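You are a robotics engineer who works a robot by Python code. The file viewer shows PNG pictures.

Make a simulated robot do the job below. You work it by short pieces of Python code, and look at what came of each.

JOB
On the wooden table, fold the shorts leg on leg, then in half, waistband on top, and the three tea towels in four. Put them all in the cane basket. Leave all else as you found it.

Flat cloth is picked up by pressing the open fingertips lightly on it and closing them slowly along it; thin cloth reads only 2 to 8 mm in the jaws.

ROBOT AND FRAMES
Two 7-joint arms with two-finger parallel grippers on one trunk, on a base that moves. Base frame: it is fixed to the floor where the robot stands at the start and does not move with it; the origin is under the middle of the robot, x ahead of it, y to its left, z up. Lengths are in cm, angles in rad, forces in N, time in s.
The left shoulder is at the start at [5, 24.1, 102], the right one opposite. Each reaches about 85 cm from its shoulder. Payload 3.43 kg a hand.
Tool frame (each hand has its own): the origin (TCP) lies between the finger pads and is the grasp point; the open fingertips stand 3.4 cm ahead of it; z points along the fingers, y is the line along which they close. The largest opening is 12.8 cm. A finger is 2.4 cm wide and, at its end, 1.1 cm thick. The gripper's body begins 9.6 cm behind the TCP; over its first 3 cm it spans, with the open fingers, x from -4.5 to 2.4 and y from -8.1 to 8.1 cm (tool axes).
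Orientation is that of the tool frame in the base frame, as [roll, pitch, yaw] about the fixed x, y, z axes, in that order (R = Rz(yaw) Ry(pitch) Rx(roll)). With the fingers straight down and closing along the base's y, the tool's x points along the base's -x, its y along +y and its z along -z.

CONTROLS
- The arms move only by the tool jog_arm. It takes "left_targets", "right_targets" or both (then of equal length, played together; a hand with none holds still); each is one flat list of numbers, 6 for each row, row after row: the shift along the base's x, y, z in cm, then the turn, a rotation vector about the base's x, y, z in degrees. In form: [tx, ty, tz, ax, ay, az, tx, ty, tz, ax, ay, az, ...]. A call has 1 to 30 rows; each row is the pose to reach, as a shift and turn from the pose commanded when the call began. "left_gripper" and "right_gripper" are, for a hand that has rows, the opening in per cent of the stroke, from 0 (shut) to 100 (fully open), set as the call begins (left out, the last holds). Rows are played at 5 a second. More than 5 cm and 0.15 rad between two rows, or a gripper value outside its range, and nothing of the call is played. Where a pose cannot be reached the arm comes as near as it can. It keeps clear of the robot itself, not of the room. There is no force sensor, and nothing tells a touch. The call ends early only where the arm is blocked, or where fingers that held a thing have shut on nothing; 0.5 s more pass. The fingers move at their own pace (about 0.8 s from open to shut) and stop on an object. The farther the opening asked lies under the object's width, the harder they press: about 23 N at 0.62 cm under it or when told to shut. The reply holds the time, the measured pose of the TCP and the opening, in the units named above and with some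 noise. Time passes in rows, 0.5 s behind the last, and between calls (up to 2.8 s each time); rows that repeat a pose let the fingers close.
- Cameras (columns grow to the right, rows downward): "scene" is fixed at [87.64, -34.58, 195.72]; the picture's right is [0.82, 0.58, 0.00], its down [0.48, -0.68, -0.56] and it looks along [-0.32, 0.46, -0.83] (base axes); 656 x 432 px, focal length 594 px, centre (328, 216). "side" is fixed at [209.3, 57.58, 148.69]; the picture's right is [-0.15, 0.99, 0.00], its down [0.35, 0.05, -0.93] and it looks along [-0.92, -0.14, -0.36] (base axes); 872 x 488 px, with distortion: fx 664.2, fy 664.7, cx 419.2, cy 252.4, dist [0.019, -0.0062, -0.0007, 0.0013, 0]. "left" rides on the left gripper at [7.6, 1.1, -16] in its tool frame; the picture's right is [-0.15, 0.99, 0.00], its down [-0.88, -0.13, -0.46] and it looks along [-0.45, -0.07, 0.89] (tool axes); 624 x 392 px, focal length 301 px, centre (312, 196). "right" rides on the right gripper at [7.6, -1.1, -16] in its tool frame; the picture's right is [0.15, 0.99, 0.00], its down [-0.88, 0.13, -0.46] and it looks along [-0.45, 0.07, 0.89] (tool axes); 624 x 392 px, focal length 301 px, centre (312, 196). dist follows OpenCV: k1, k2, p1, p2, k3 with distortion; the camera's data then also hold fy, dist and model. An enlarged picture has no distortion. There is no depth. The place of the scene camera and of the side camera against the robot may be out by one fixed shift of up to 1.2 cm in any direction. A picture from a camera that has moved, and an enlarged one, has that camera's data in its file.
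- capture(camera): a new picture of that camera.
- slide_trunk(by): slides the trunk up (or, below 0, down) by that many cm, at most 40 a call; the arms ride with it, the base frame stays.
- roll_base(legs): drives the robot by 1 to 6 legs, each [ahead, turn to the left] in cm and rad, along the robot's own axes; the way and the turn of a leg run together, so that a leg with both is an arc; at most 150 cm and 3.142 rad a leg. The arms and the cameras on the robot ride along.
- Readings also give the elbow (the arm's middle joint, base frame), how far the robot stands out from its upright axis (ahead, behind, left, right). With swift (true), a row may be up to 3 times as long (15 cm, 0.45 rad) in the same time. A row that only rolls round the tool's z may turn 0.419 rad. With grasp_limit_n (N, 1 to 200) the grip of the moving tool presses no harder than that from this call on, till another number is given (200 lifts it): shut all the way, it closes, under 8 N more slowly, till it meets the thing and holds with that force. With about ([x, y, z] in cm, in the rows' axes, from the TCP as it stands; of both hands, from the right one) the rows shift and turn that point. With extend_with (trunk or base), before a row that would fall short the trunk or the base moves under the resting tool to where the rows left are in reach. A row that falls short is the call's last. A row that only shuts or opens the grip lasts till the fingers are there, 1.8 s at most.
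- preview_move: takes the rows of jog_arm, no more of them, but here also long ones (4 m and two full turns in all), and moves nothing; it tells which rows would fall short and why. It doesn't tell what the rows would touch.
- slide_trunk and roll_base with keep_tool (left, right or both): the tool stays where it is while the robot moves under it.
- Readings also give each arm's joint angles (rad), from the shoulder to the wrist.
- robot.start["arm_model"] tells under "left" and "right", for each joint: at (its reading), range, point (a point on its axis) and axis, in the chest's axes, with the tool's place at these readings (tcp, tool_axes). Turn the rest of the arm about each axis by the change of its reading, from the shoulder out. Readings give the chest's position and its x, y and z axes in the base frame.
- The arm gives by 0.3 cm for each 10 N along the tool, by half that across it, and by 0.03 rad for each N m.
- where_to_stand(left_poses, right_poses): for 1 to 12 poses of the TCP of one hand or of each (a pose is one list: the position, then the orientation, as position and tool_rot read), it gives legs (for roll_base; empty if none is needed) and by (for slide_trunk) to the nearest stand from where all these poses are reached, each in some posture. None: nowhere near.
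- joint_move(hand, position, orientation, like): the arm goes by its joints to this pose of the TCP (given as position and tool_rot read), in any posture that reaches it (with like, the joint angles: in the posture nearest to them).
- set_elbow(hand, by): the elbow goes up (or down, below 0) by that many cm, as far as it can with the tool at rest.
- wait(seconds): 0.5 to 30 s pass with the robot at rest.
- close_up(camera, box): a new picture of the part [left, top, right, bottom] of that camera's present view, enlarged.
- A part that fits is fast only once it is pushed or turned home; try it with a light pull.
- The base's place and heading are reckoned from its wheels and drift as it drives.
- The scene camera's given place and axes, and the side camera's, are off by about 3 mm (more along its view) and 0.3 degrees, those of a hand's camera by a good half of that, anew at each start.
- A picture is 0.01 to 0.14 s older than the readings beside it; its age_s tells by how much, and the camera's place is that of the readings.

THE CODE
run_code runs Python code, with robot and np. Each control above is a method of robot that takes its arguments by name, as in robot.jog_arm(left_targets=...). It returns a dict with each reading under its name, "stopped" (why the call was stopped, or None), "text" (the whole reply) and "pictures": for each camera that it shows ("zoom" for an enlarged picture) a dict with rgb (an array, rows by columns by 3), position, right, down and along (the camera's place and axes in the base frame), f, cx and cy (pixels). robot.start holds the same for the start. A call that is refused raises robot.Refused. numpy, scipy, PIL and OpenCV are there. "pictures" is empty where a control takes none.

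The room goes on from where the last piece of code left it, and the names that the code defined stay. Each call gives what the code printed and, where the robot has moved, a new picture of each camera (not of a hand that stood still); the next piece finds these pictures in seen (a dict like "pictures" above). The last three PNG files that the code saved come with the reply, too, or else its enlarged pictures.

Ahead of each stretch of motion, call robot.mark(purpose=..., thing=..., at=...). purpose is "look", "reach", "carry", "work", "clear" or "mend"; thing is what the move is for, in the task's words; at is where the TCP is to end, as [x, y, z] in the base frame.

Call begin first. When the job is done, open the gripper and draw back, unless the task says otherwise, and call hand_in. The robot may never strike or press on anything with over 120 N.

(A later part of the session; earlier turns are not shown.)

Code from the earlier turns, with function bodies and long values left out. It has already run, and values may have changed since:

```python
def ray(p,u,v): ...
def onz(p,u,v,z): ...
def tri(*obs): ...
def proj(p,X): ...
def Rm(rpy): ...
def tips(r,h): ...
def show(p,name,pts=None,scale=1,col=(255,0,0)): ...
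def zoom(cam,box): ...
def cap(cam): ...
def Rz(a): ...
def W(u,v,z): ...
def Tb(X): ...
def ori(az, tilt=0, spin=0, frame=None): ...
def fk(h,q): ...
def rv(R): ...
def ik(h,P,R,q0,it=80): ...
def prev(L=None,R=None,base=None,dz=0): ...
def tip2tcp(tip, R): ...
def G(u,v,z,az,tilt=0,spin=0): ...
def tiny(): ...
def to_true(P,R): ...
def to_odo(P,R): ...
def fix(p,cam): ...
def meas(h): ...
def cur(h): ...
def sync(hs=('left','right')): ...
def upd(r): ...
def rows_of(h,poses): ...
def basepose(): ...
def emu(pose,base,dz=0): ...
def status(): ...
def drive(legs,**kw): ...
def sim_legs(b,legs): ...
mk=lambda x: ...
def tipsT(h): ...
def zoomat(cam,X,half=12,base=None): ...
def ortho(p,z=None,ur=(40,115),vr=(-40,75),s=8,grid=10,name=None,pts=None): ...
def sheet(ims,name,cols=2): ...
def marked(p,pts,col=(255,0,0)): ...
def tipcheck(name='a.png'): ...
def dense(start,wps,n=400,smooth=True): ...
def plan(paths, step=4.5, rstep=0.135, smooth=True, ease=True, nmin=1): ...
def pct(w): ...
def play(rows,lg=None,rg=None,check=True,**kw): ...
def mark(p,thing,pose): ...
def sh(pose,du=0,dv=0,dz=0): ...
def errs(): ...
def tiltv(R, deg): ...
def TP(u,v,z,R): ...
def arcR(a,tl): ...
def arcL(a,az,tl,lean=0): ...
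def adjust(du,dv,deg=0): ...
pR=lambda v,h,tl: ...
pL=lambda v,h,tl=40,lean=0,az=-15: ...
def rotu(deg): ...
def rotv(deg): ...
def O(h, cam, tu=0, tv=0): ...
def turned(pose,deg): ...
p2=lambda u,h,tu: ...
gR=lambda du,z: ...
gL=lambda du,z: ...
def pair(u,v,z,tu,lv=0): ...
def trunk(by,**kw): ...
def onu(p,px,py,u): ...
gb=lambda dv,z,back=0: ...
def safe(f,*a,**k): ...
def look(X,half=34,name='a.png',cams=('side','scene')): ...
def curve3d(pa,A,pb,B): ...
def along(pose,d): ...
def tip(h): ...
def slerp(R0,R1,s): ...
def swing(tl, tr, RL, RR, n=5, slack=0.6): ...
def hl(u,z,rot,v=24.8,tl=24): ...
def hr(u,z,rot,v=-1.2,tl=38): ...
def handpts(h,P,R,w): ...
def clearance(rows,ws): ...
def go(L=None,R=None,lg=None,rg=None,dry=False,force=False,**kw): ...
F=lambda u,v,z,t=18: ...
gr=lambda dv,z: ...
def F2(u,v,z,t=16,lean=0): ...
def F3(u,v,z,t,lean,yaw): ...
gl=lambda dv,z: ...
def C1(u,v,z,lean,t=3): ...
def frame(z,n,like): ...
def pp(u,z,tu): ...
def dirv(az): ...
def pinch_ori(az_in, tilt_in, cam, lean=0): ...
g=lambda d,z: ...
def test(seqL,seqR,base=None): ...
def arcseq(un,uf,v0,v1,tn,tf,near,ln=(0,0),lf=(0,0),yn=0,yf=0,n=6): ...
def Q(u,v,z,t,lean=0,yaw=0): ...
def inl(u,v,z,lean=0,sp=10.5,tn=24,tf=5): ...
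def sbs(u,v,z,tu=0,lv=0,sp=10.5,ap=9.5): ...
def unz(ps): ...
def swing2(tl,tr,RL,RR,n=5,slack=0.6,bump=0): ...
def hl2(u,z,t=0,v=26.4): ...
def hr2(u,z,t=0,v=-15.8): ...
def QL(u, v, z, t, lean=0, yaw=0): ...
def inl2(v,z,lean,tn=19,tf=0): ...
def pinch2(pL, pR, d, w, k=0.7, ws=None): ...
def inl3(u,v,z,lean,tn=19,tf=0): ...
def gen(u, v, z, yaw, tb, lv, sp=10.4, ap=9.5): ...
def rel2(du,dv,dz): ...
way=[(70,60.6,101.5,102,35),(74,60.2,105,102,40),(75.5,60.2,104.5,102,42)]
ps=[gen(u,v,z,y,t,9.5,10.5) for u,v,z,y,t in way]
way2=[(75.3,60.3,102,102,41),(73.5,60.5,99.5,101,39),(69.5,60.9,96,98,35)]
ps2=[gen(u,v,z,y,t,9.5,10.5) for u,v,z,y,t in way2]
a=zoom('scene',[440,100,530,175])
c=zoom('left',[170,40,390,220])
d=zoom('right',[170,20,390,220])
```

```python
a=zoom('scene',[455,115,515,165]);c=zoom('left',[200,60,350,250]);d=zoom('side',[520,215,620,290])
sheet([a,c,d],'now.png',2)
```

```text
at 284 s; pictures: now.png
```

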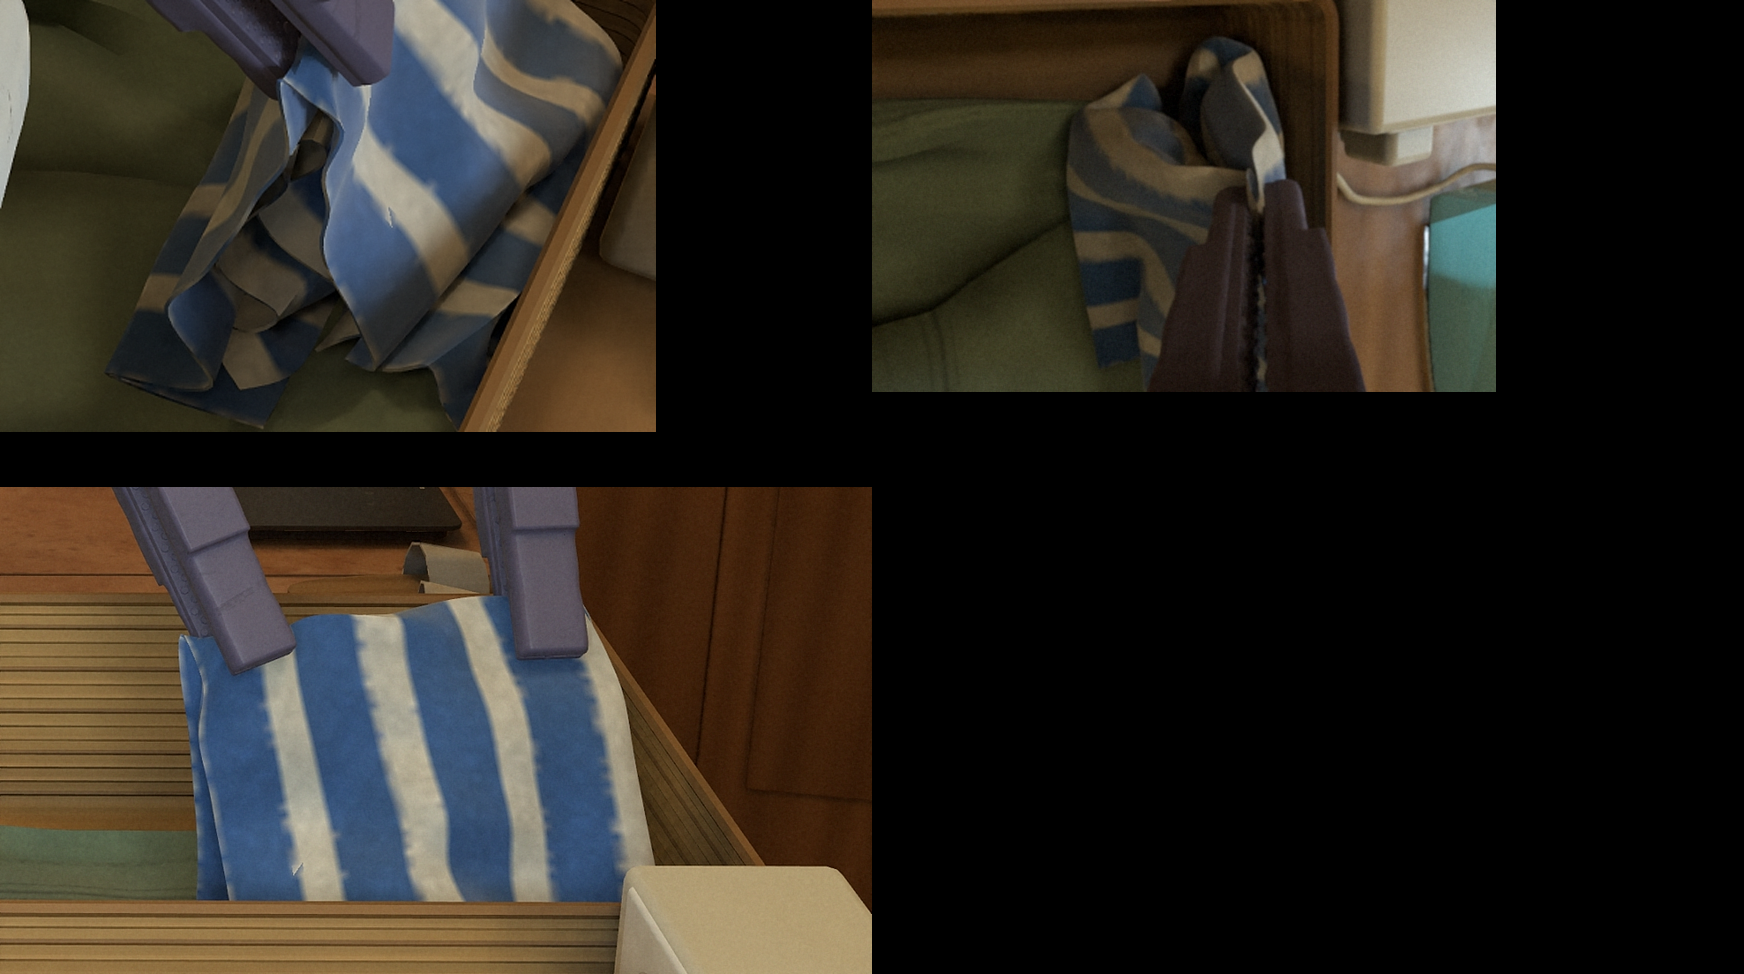

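```python
way=[(64,61.2,96.5,95,30),(59,61.6,93,92,25)]
ps=[gen(u,v,z,y,t,9.5,10.5) for u,v,z,y,t in way]
mark('carry','blue tea towel',gen(53,61.7,85.3,90,18,9.5)[0])
safe(go,*unz(ps),step=2.0)
status()
a=zoom('scene',[420,90,530,180]);c=zoom('left',[170,20,470,240]);d=zoom('right',[170,0,470,240]);e=zoom('side',[500,200,630,290])
sheet([a,c,d,e],'now.png',2)
```

```text
left tcp(uvz) [57.33 66.82 96.08] err [-0.05  0.03 -0.  ] rot err 0.005 w 0.38 q [ 1.76  0.76 -1.87  1.53  1.67 -0.98 -1.46] elbow [ 17.63  66.3  121.9 ]
right tcp(uvz) [57.79 55.26 95.86] err [-0.07  0.06 -0.05] rot err 0.003 w 1.12 q [ 1.65 -0.09 -1.72  1.39 -2.01  1.38  0.56] elbow [ 63.04  21.28 120.  ]
base [23.36 14.3  38.8 ] chest z 117.94 t 285.7 stopped None
at 286 s; pictures: scene, right, left, side, now.png
```

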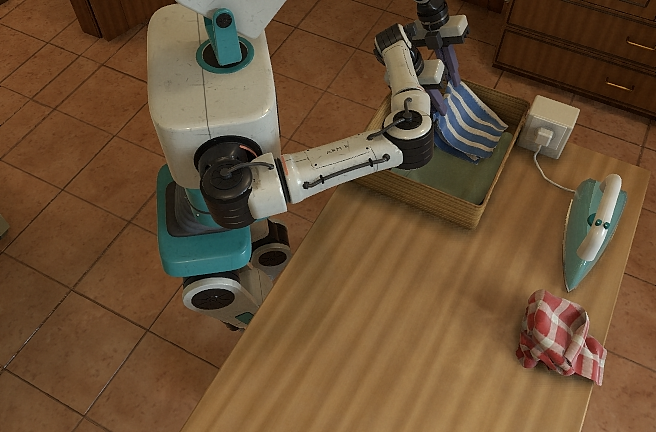

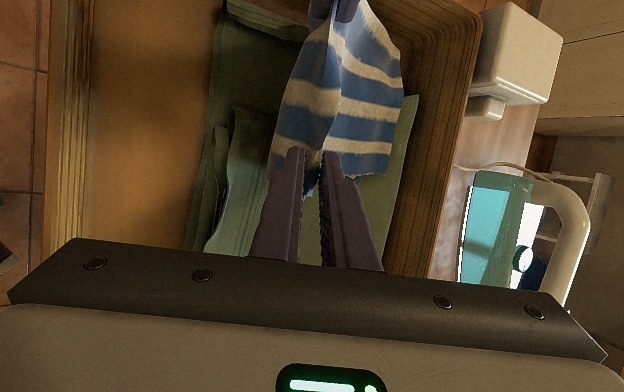

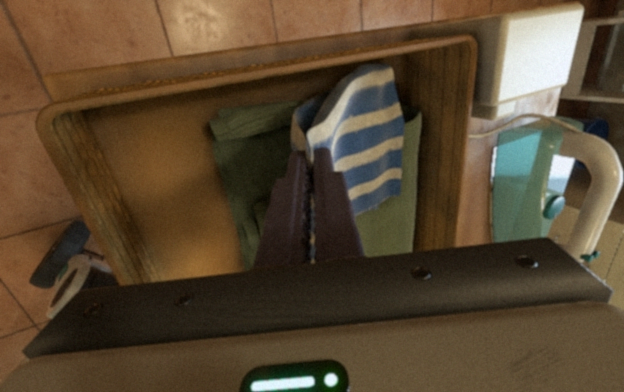

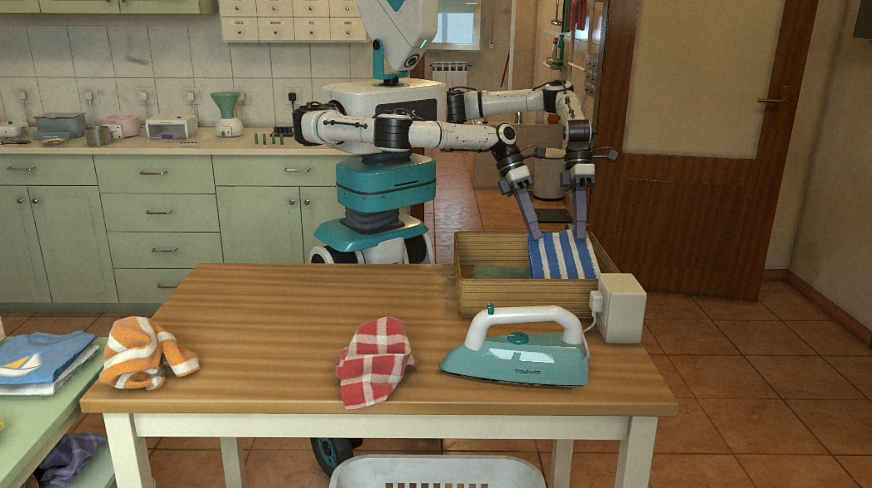

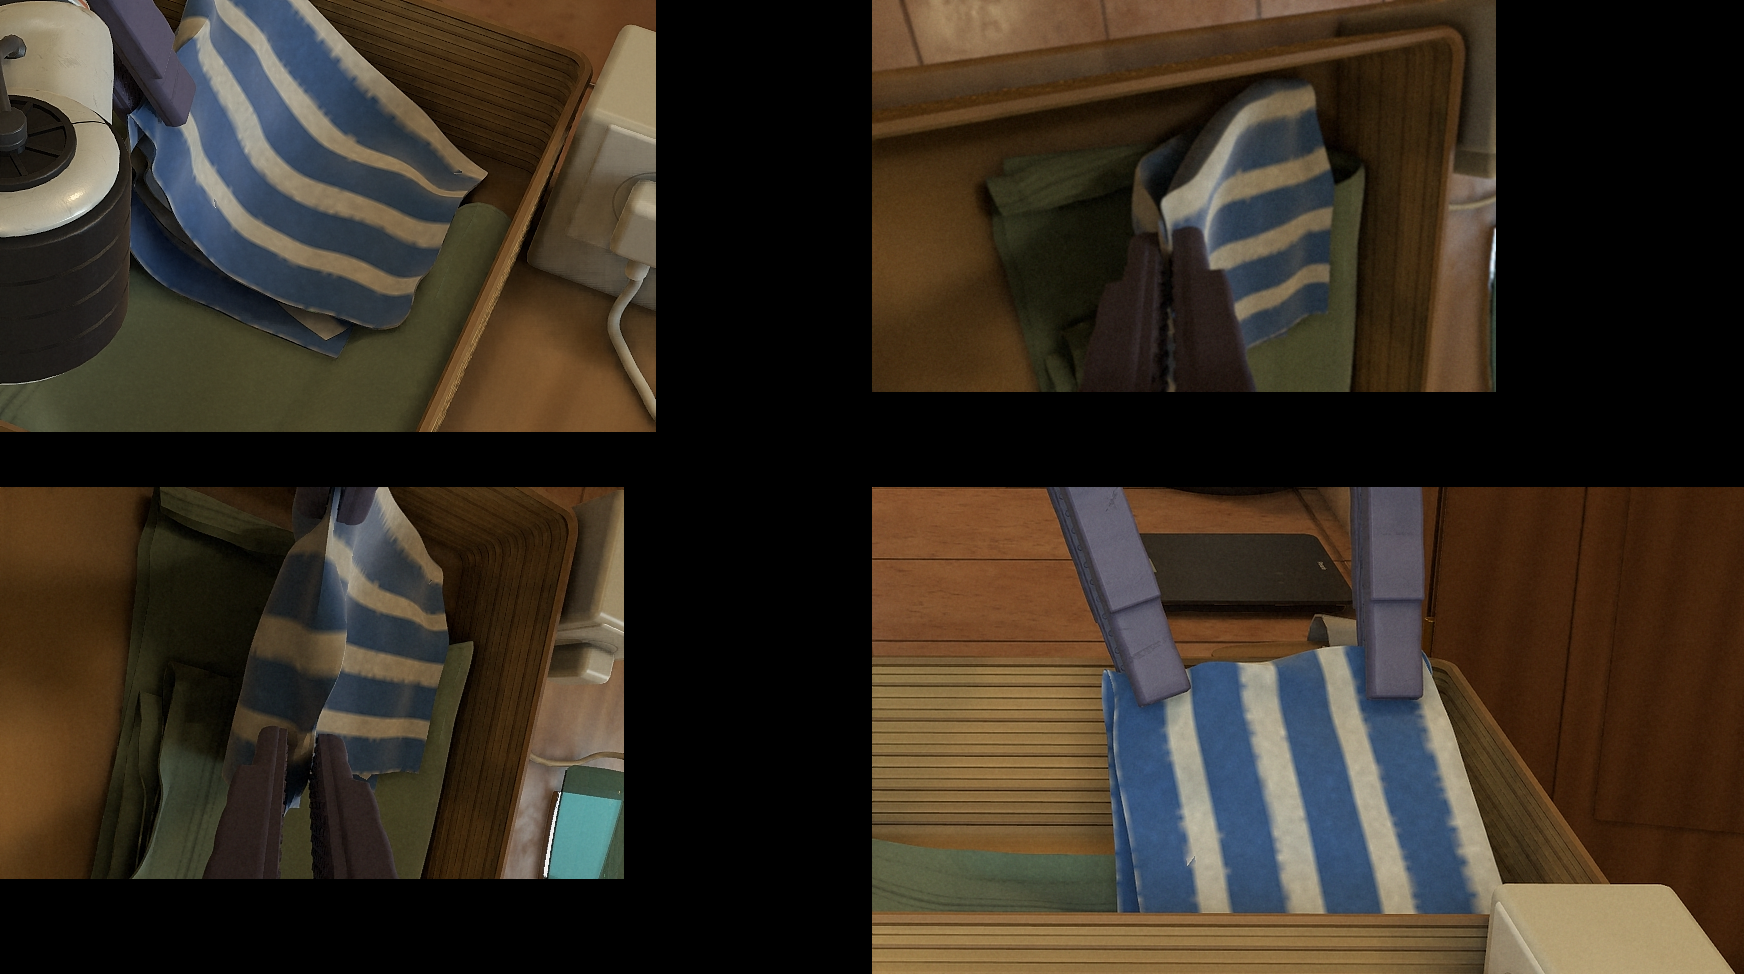

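```python
way=[(55.3,61.7,89,90,21),(52.4,61.8,84.8,90,17)]
ps=[gen(u,v,z,y,t,9.5,10.5) for u,v,z,y,t in way]
print(go(*unz(ps+[gen(49.6,61.8,84.8,90,2,9.5),gen(50.5,61,93,90,2,9.5)]),lg=2.6,rg=2.6,dry=True))
safe(go,*unz(ps),step=2.0)
status()
a=zoom('scene',[390,80,530,180]);c=cap('left');d=cap('right');e=zoom('side',[470,200,630,290])
sheet([a,c,d,e],'now.png',2)
```

```text
clearance {('left', 'basket near'): (1.4, 4), ('right', 'basket near'): (1.3, 4)}
(8, 'every row is in reach')
left tcp(uvz) [51.35 67.06 88.03] err [-0.05  0.01 -0.02] rot err 0.003 w 0.38 q [ 1.68  0.83 -1.96  1.59  1.62 -0.97 -1.5 ] elbow [ 15.78  66.76 119.6 ]
right tcp(uvz) [51.44 55.46 87.83] err [-0.02  0.01 -0.04] rot err 0.003 w 1.13 q [ 1.49 -0.18 -1.77  1.35 -2.06  1.3   0.69] elbow [ 60.96  22.99 115.  ]
base [23.36 14.3  38.8 ] chest z 117.9 t 287.7 stopped None
at 288 s; pictures: scene, right, left, side, now.png
```

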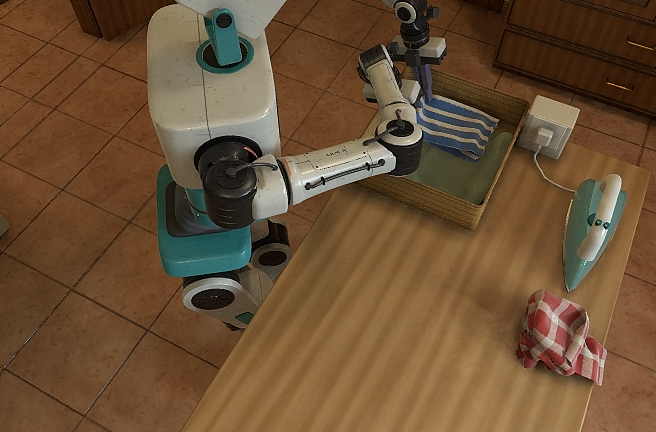

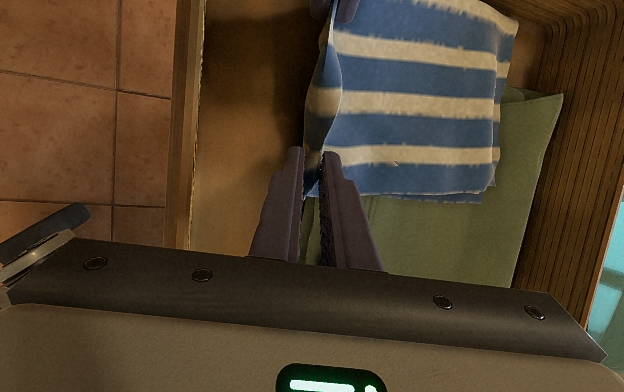

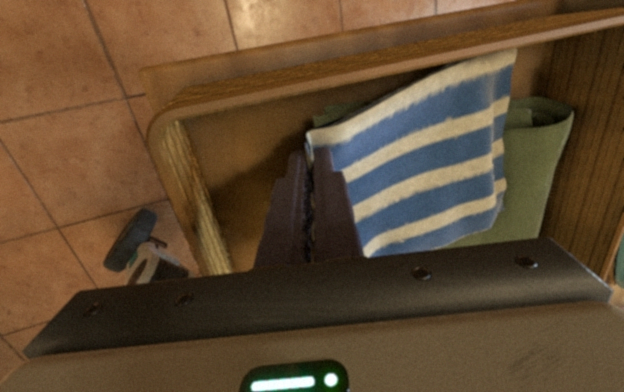

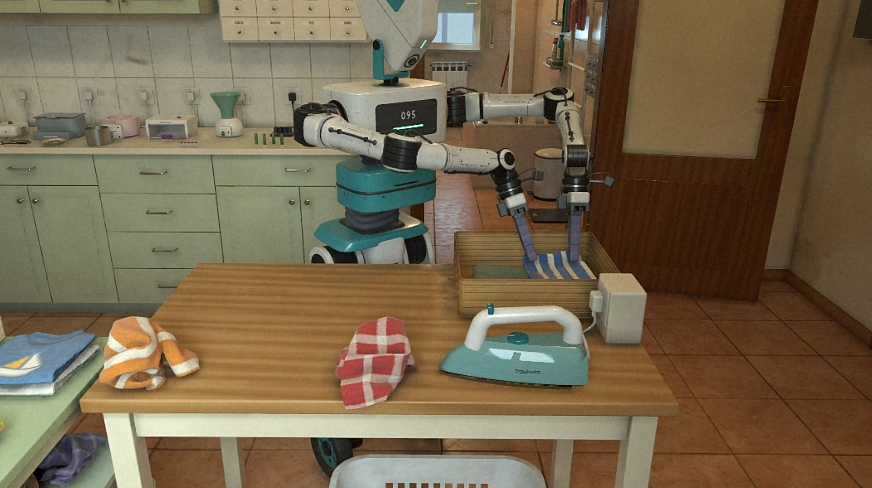

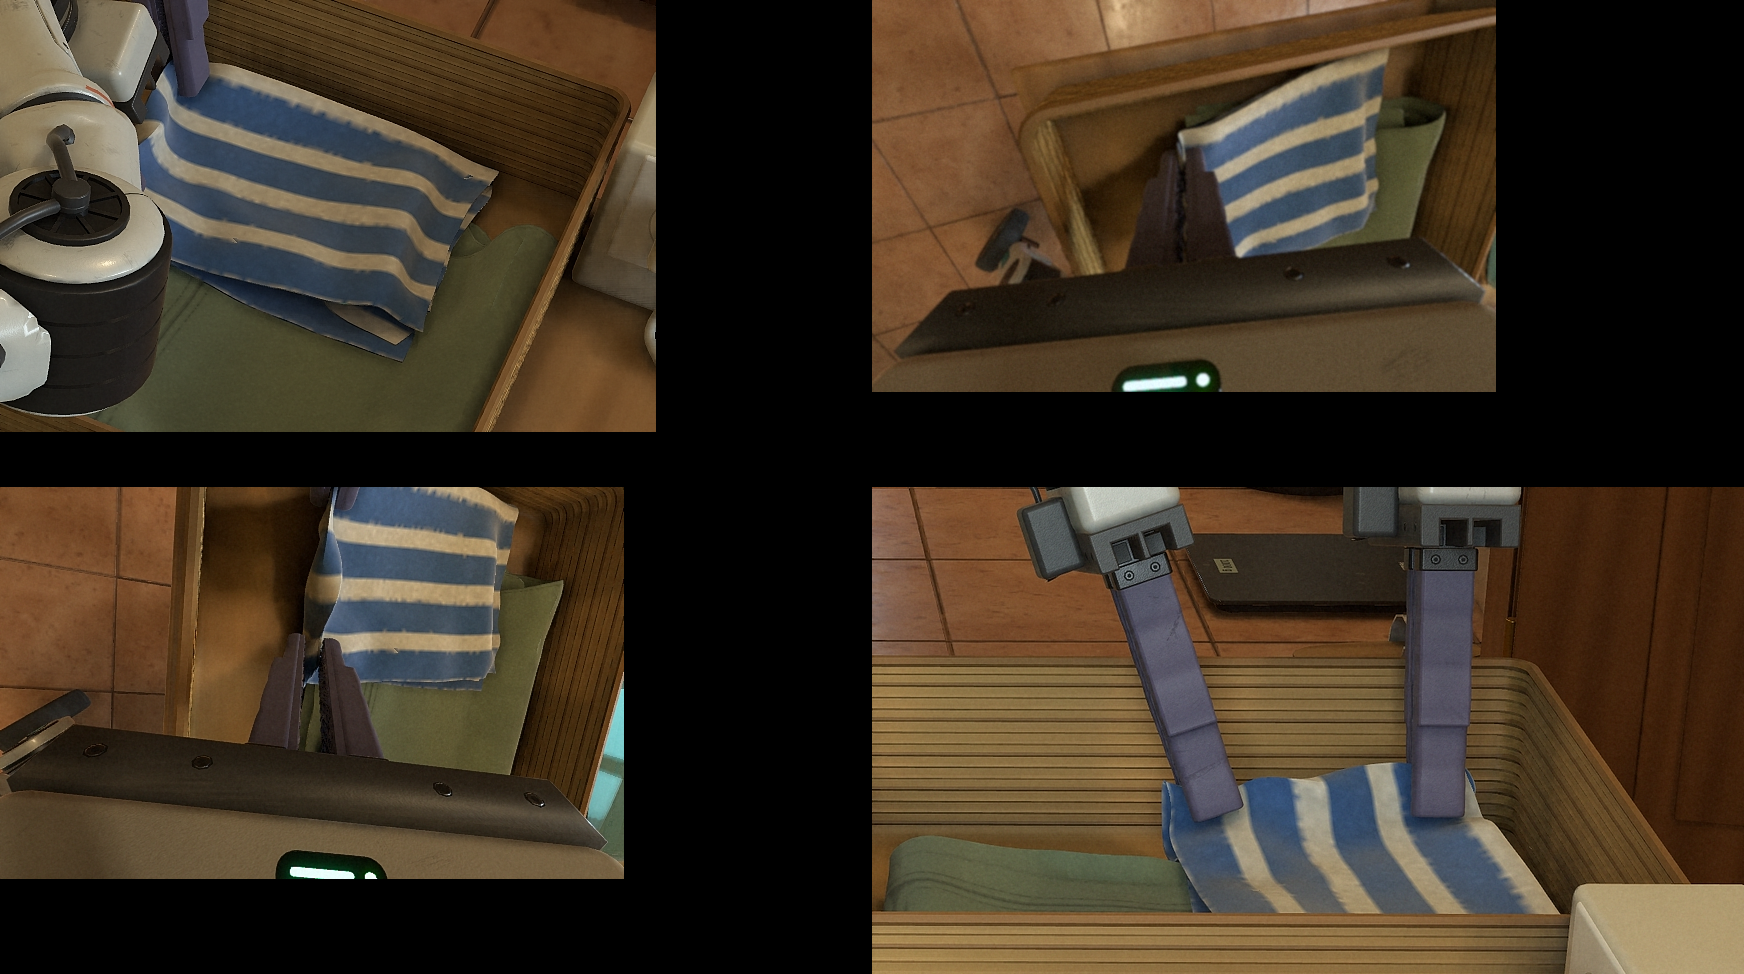

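```python
status()
mark('clear','blue tea towel',gen(54,56,100,90,8,9.5)[0])
p=gen(52.0,61.8,84.8,90,13,9.5,10.5)
safe(go,[p[0]],[p[1]],lg=2.6,rg=2.6,nmin=2,ease=False)
go(*unz([gen(49.7,61.8,84.9,90,2,9.5,10.5),gen(50.2,61.5,91,90,3,9.5,10.5),gen(55,57,100,90,10,9.5,11.5)]),step=3)
status()
a=zoom('scene',[390,70,540,190]);c=cap('left');d=cap('right');e=zoom('side',[450,200,630,310])
sheet([a,c,d,e],'now.png',2)
```

```text
left tcp(uvz) [51.35 67.06 88.03] err [-0.05  0.01 -0.02] rot err 0.003 w 0.38 q [ 1.68  0.83 -1.96  1.59  1.62 -0.97 -1.5 ] elbow [ 15.78  66.76 119.6 ]
right tcp(uvz) [51.44 55.46 87.83] err [-0.02  0.01 -0.04] rot err 0.003 w 1.13 q [ 1.49 -0.18 -1.77  1.35 -2.06  1.3   0.69] elbow [ 60.96  22.99 115.  ]
base [23.36 14.3  38.8 ] chest z 117.9 t 287.7 stopped None
clearance {('left', 'basket near'): (1.5, 1), ('right', 'basket near'): (1.5, 1)}
left tcp(uvz) [ 54.37  62.7  103.34] err [-0.04 -0.05 -0.01] rot err 0.005 w 2.57 q [ 1.94  0.64 -1.85  1.49  1.84 -1.38 -1.44] elbow [ 20.41  64.5  126.8 ]
right tcp(uvz) [ 54.46  50.17 103.17] err [0.02 0.03 0.  ] rot err 0.005 w 2.63 q [ 1.71  0.09 -1.49  1.6  -1.76  1.48  0.59] elbow [ 66.59  17.05 122.3 ]
base [23.36 14.3  38.8 ] chest z 118.01 t 291.1 stopped None
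at 291 s; pictures: scene, right, left, side, now.png
```

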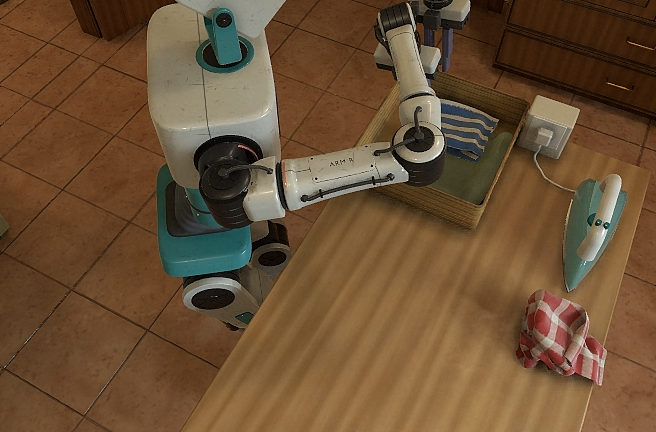

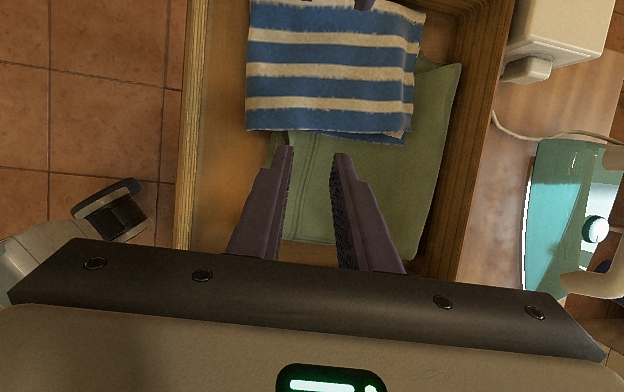

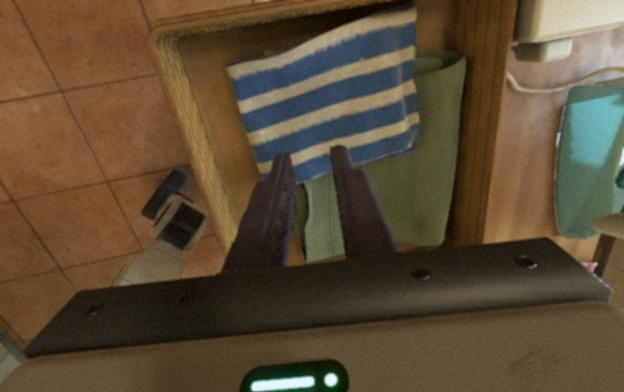

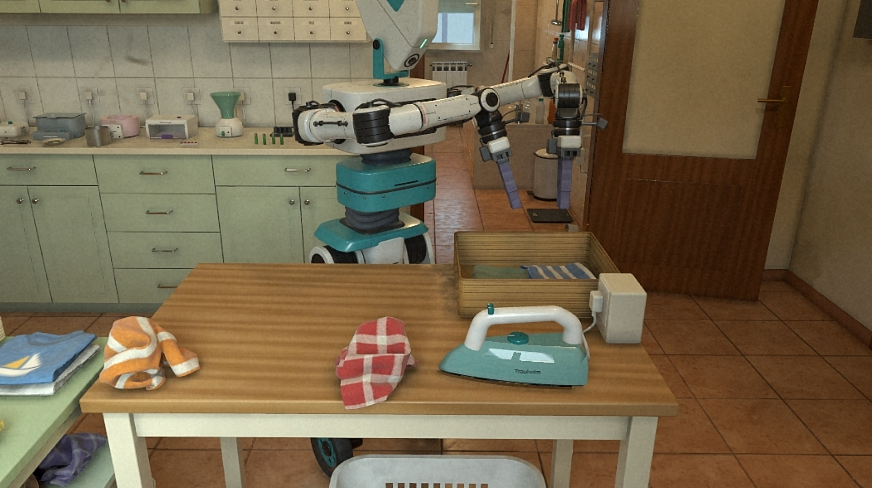

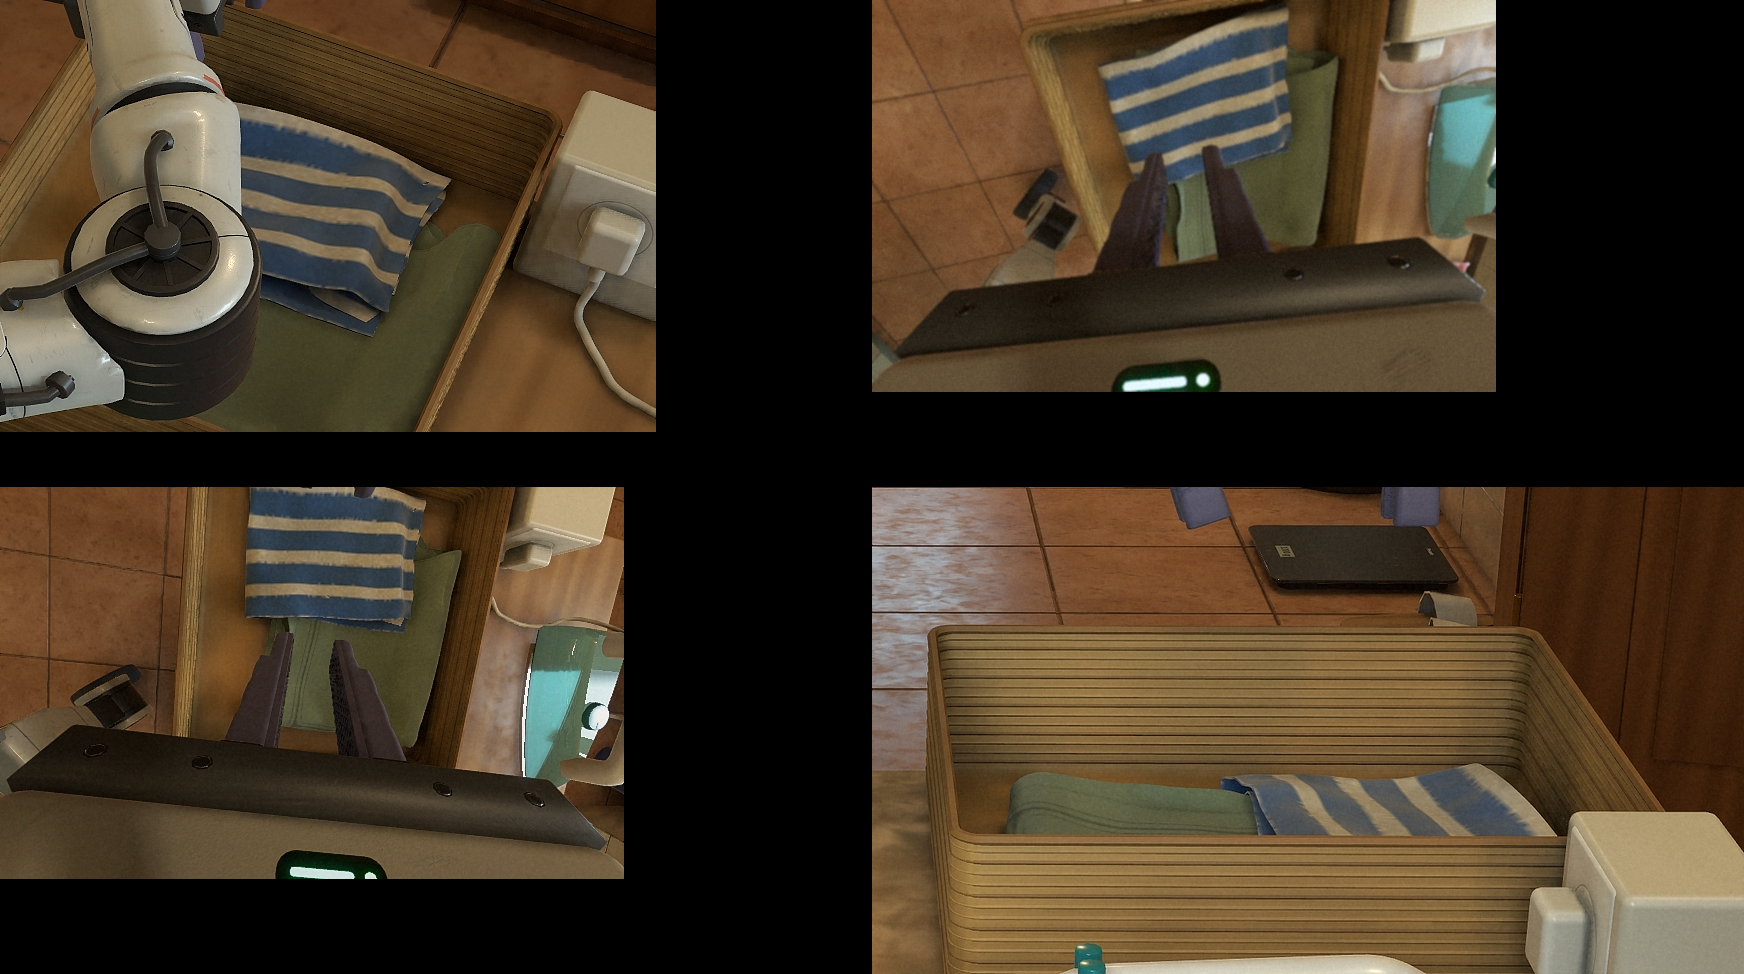

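```python
ra=zoom('scene',[495,280,615,395]);rb=zoom('side',[320,310,440,415]);ob=zoom('side',[90,305,210,400])
sheet([ra,rb,ob,cap('side')],'now.png',2)
```

```text
at 291 s; pictures: now.png
```

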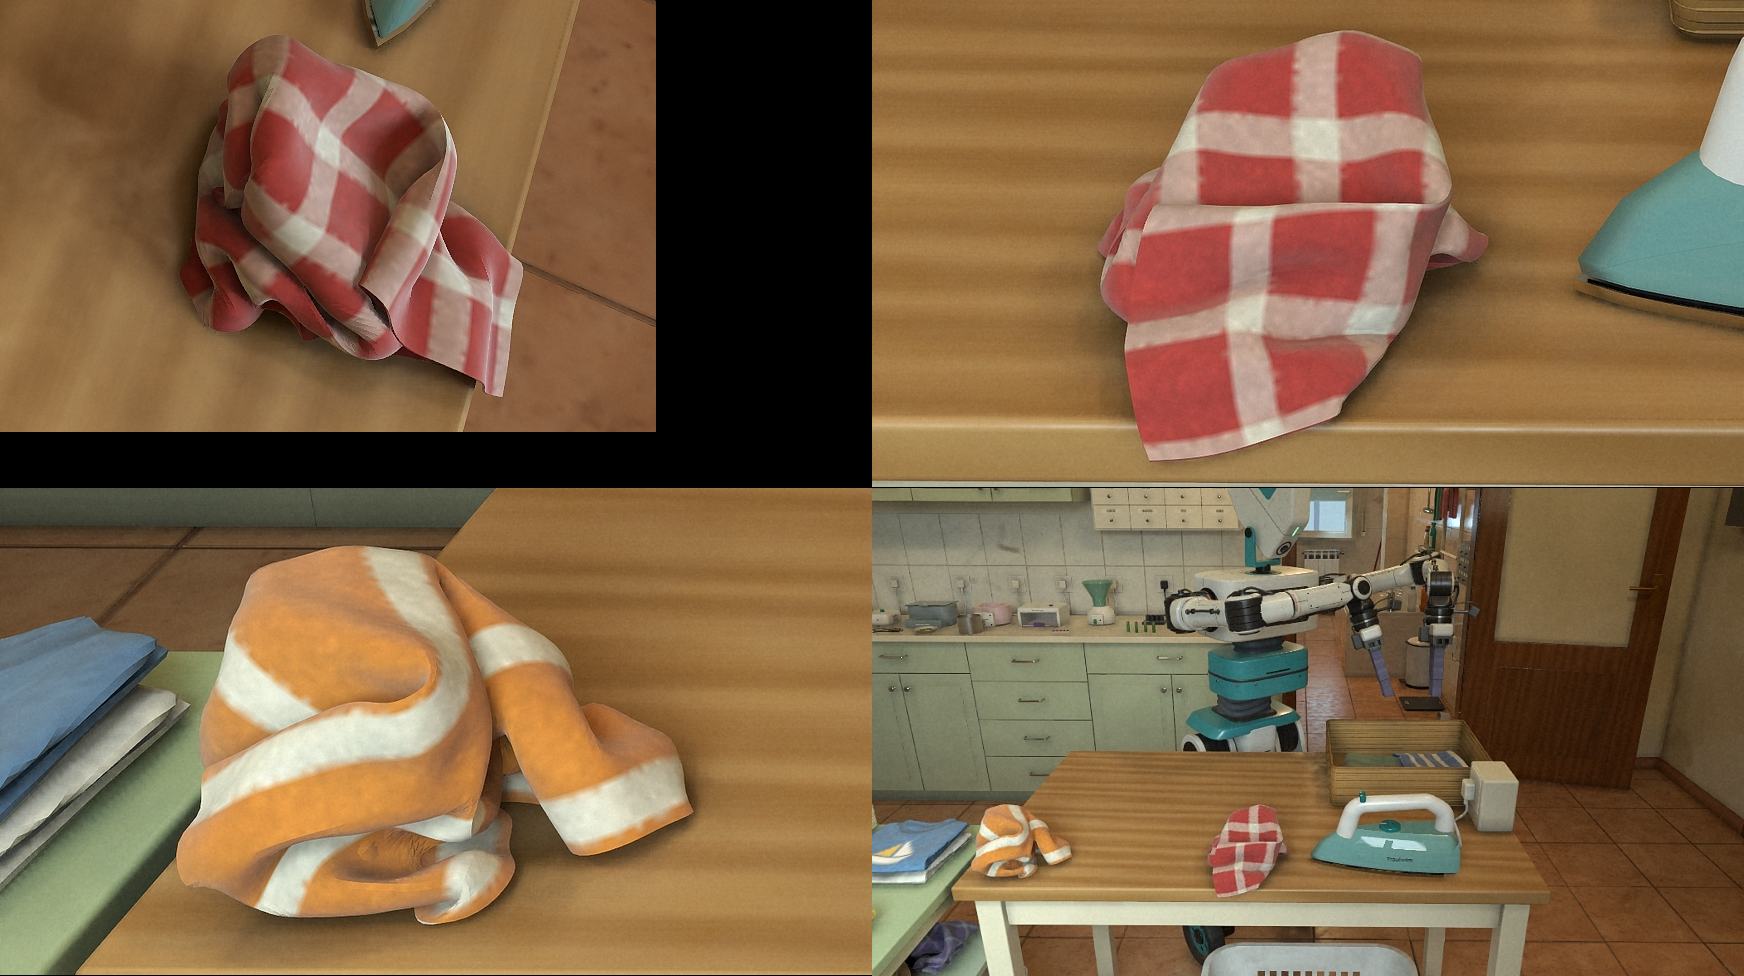

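```python
ra=zoom('scene',[560,335,620,395]);rb=zoom('side',[330,355,410,415])
sheet([ra,rb],'now.png',2)
```

```text
at 291 s; pictures: now.png
```

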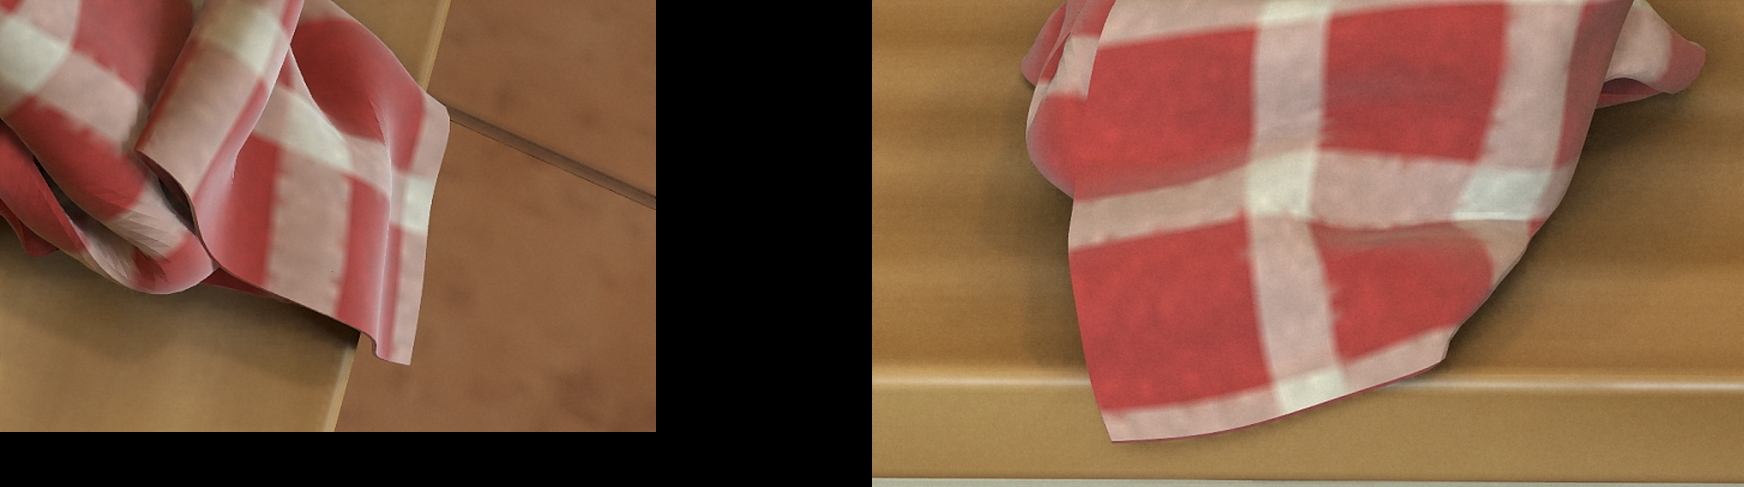

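```python
for o in(((ra,410,365),(rb,1112-872,441)),((ra,450,118),(rb,1446-872,360)),((ra,340,322),(rb,1070-872,252)),((ra,268,288),(rb,1074-872,203)),((ra,432,203),(rb,1312-872,406))):
    X,e=tri(*o);print(Tb(X).round(1),e)
print(curve3d(ra,[(410,365),(378,355),(370,335),(340,322),(268,288),(215,262),(190,205),(137,150)],rb,[(240,441),(212,340),(198,252),(202,203),(215,60),(243,0)]).round(1))
```

```text
[112.6  14.5  79.1] [0.26, 0.26]
[111.5  21.8  80.4] [0.5, 0.5]
[109.8  13.3  82.2] [0.32, 0.32]
[107.8  13.2  82.3] [0.24, 0.24]
[111.9  19.1  79.7] [0.16, 0.16]
[[112.6  14.5  79.1   0.5]
 [111.9  14.5  78.6   0.3]
 [111.4  14.4  79.4   0. ]
 [110.3  13.9  80.3   0. ]
 [108.1  13.4  81.5   0. ]
 [106.5  13.3  81.8   0. ]
 [105.1  13.4  84.    0. ]
 [103.2  13.8  84.8   0. ]]
at 291 s; pictures: none, as the robot has not moved
```

```python
gR_=QL(111.6,15.2,79.85,33,4)
R=[TP(72,38,103,rotv(18)@ori(60,12,0)),QL(95,21,100,30,8,15),sh(gR_,-2.5,0.3,12),sh(gR_,-0.3,0,4.5)]
print(go(None,R+[gR_],rg=5.3,dry=True))
mark('reach','red tea towel, corner',gR_)
go(None,R,rg=5.3)
status()
ra=zoom('scene',[520,290,656,410]);rb=zoom('side',[310,310,450,420]);c=zoom('right',[190,60,440,260])
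sheet([ra,rb,c,cap('right')],'now.png',2)
```

```text
(19, 'every row is in reach')
left tcp(uvz) [ 54.38  62.73 103.36] err [-0.03 -0.02  0.01] rot err 0.004 w 2.57 q [ 1.94  0.64 -1.85  1.49  1.85 -1.38 -1.45] elbow [ 20.31  64.51 126.7 ]
right tcp(uvz) [109.45  15.01  87.84] err [ 0.    0.   -0.01] rot err 0.004 w 5.33 q [ 1.37  0.8  -1.56  0.82 -1.97  0.92  0.88] elbow [ 72.77  -3.8  113.4 ]
base [23.36 14.3  38.8 ] chest z 117.88 t 295.2 stopped None
at 295 s; pictures: scene, right, side, now.png
```

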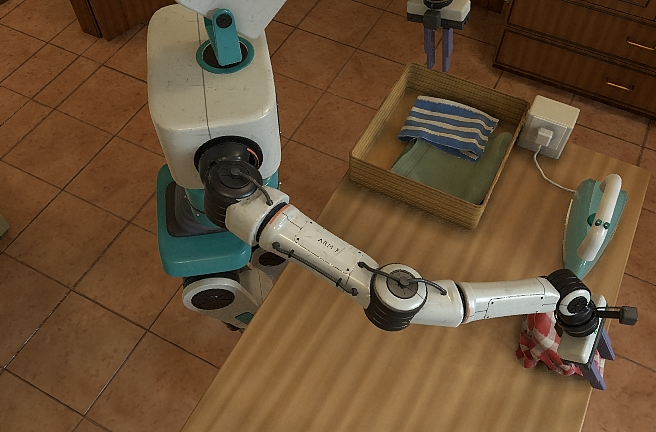

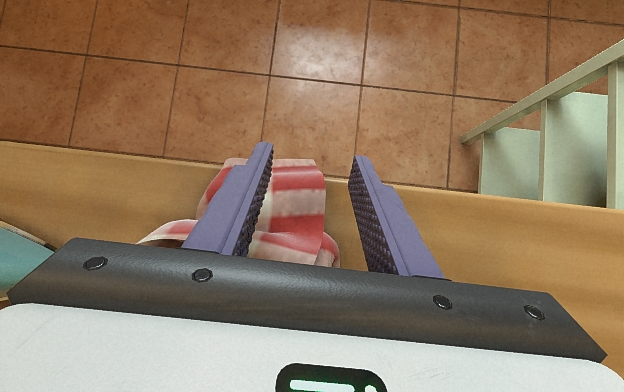

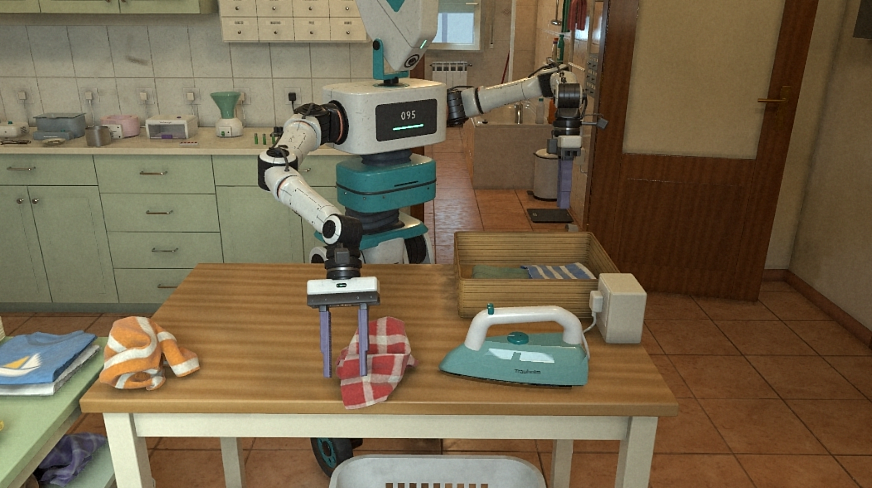

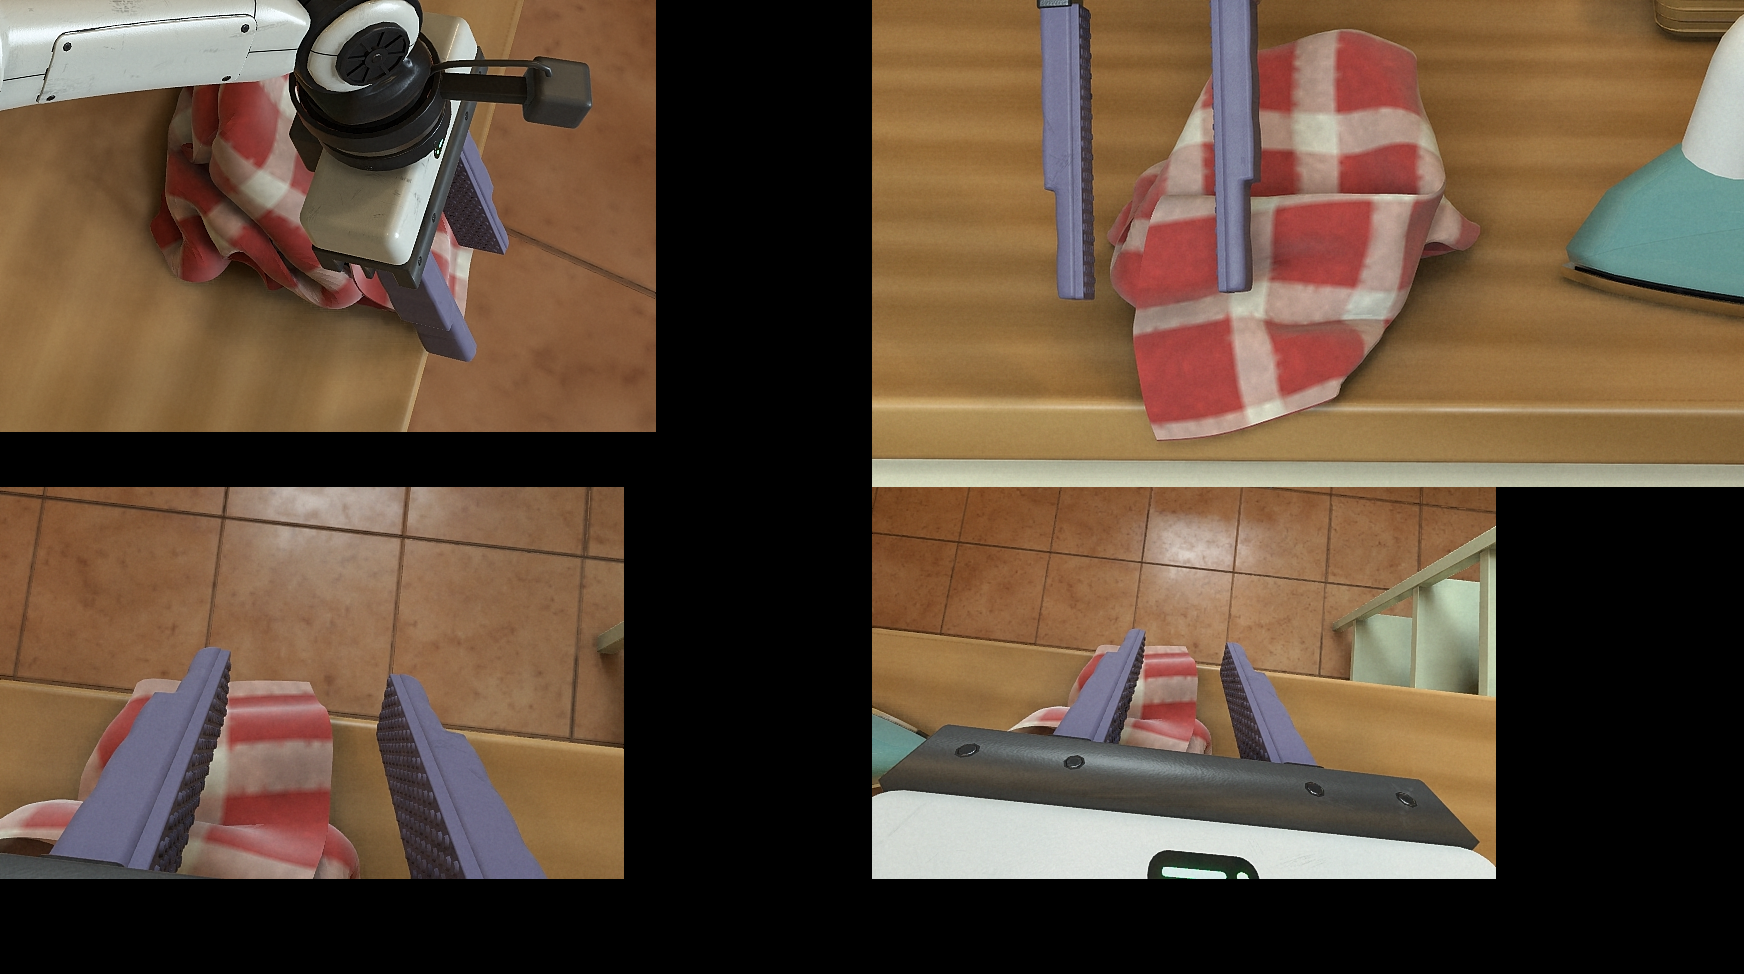

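```python
pr=cap('right')
for p in((0,142),(400,186),(620,209)): print(Tb(onz(pr,*p,79.8)).round(1))
X,e=tri((c,309,682-487),(rb,1157-872,440));print(Tb(X).round(1),e)
X,e=tri((c,332,738-487),(rb,1135-872,337));print(Tb(X).round(1),e)
T=tipsT('right');print(Tb(T).round(1));print(proj(rb,T).round(0))
```

```text
[111.1  42.3  79.8]
[111.7   7.6  79.8]
[112.  -11.4  79.8]
[113.1  15.1  79.6] [0.18, 0.18]
[110.3  13.9  82.7] [0.15, 0.15]
[[112.3  12.5  85.5]
 [112.3  11.4  85.4]
 [110.3  12.6  84.2]
 [110.3  11.5  84.1]
 [112.3  17.8  85.8]
 [112.3  18.9  85.9]
 [110.3  17.9  84.5]
 [110.3  19.   84.6]]
[[223. 305.]
 [196. 306.]
 [234. 306.]
 [207. 307.]
 [354. 298.]
 [381. 296.]
 [362. 299.]
 [389. 297.]]
at 295 s; pictures: none, as the robot has not moved
```

```python
gR_=QL(111.6,15.7,79.95,33,4)
go(None,[gR_],step=1.5);print(errs()['right'])
c0=zoom('right',[190,60,440,260]);rb0=zoom('side',[310,340,420,420])
print(pinch2(None,gR_,(0,1),5.3,k=0.55));print(errs()['right'])
rb=zoom('side',[310,340,420,420]);c=zoom('right',[190,60,440,260])
sheet([rb0,c0,rb,c],'now.png',2)
```

```text
(array([-0.01, -0.02,  0.23]), 0.002, 5.34)
[(2.57, 3.11), (2.57, 1.53), (2.57, 0.62)]
(array([-0.02, -0.07,  0.13]), 0.004, 0.62)
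at 300 s; pictures: scene, right, side, now.png
```

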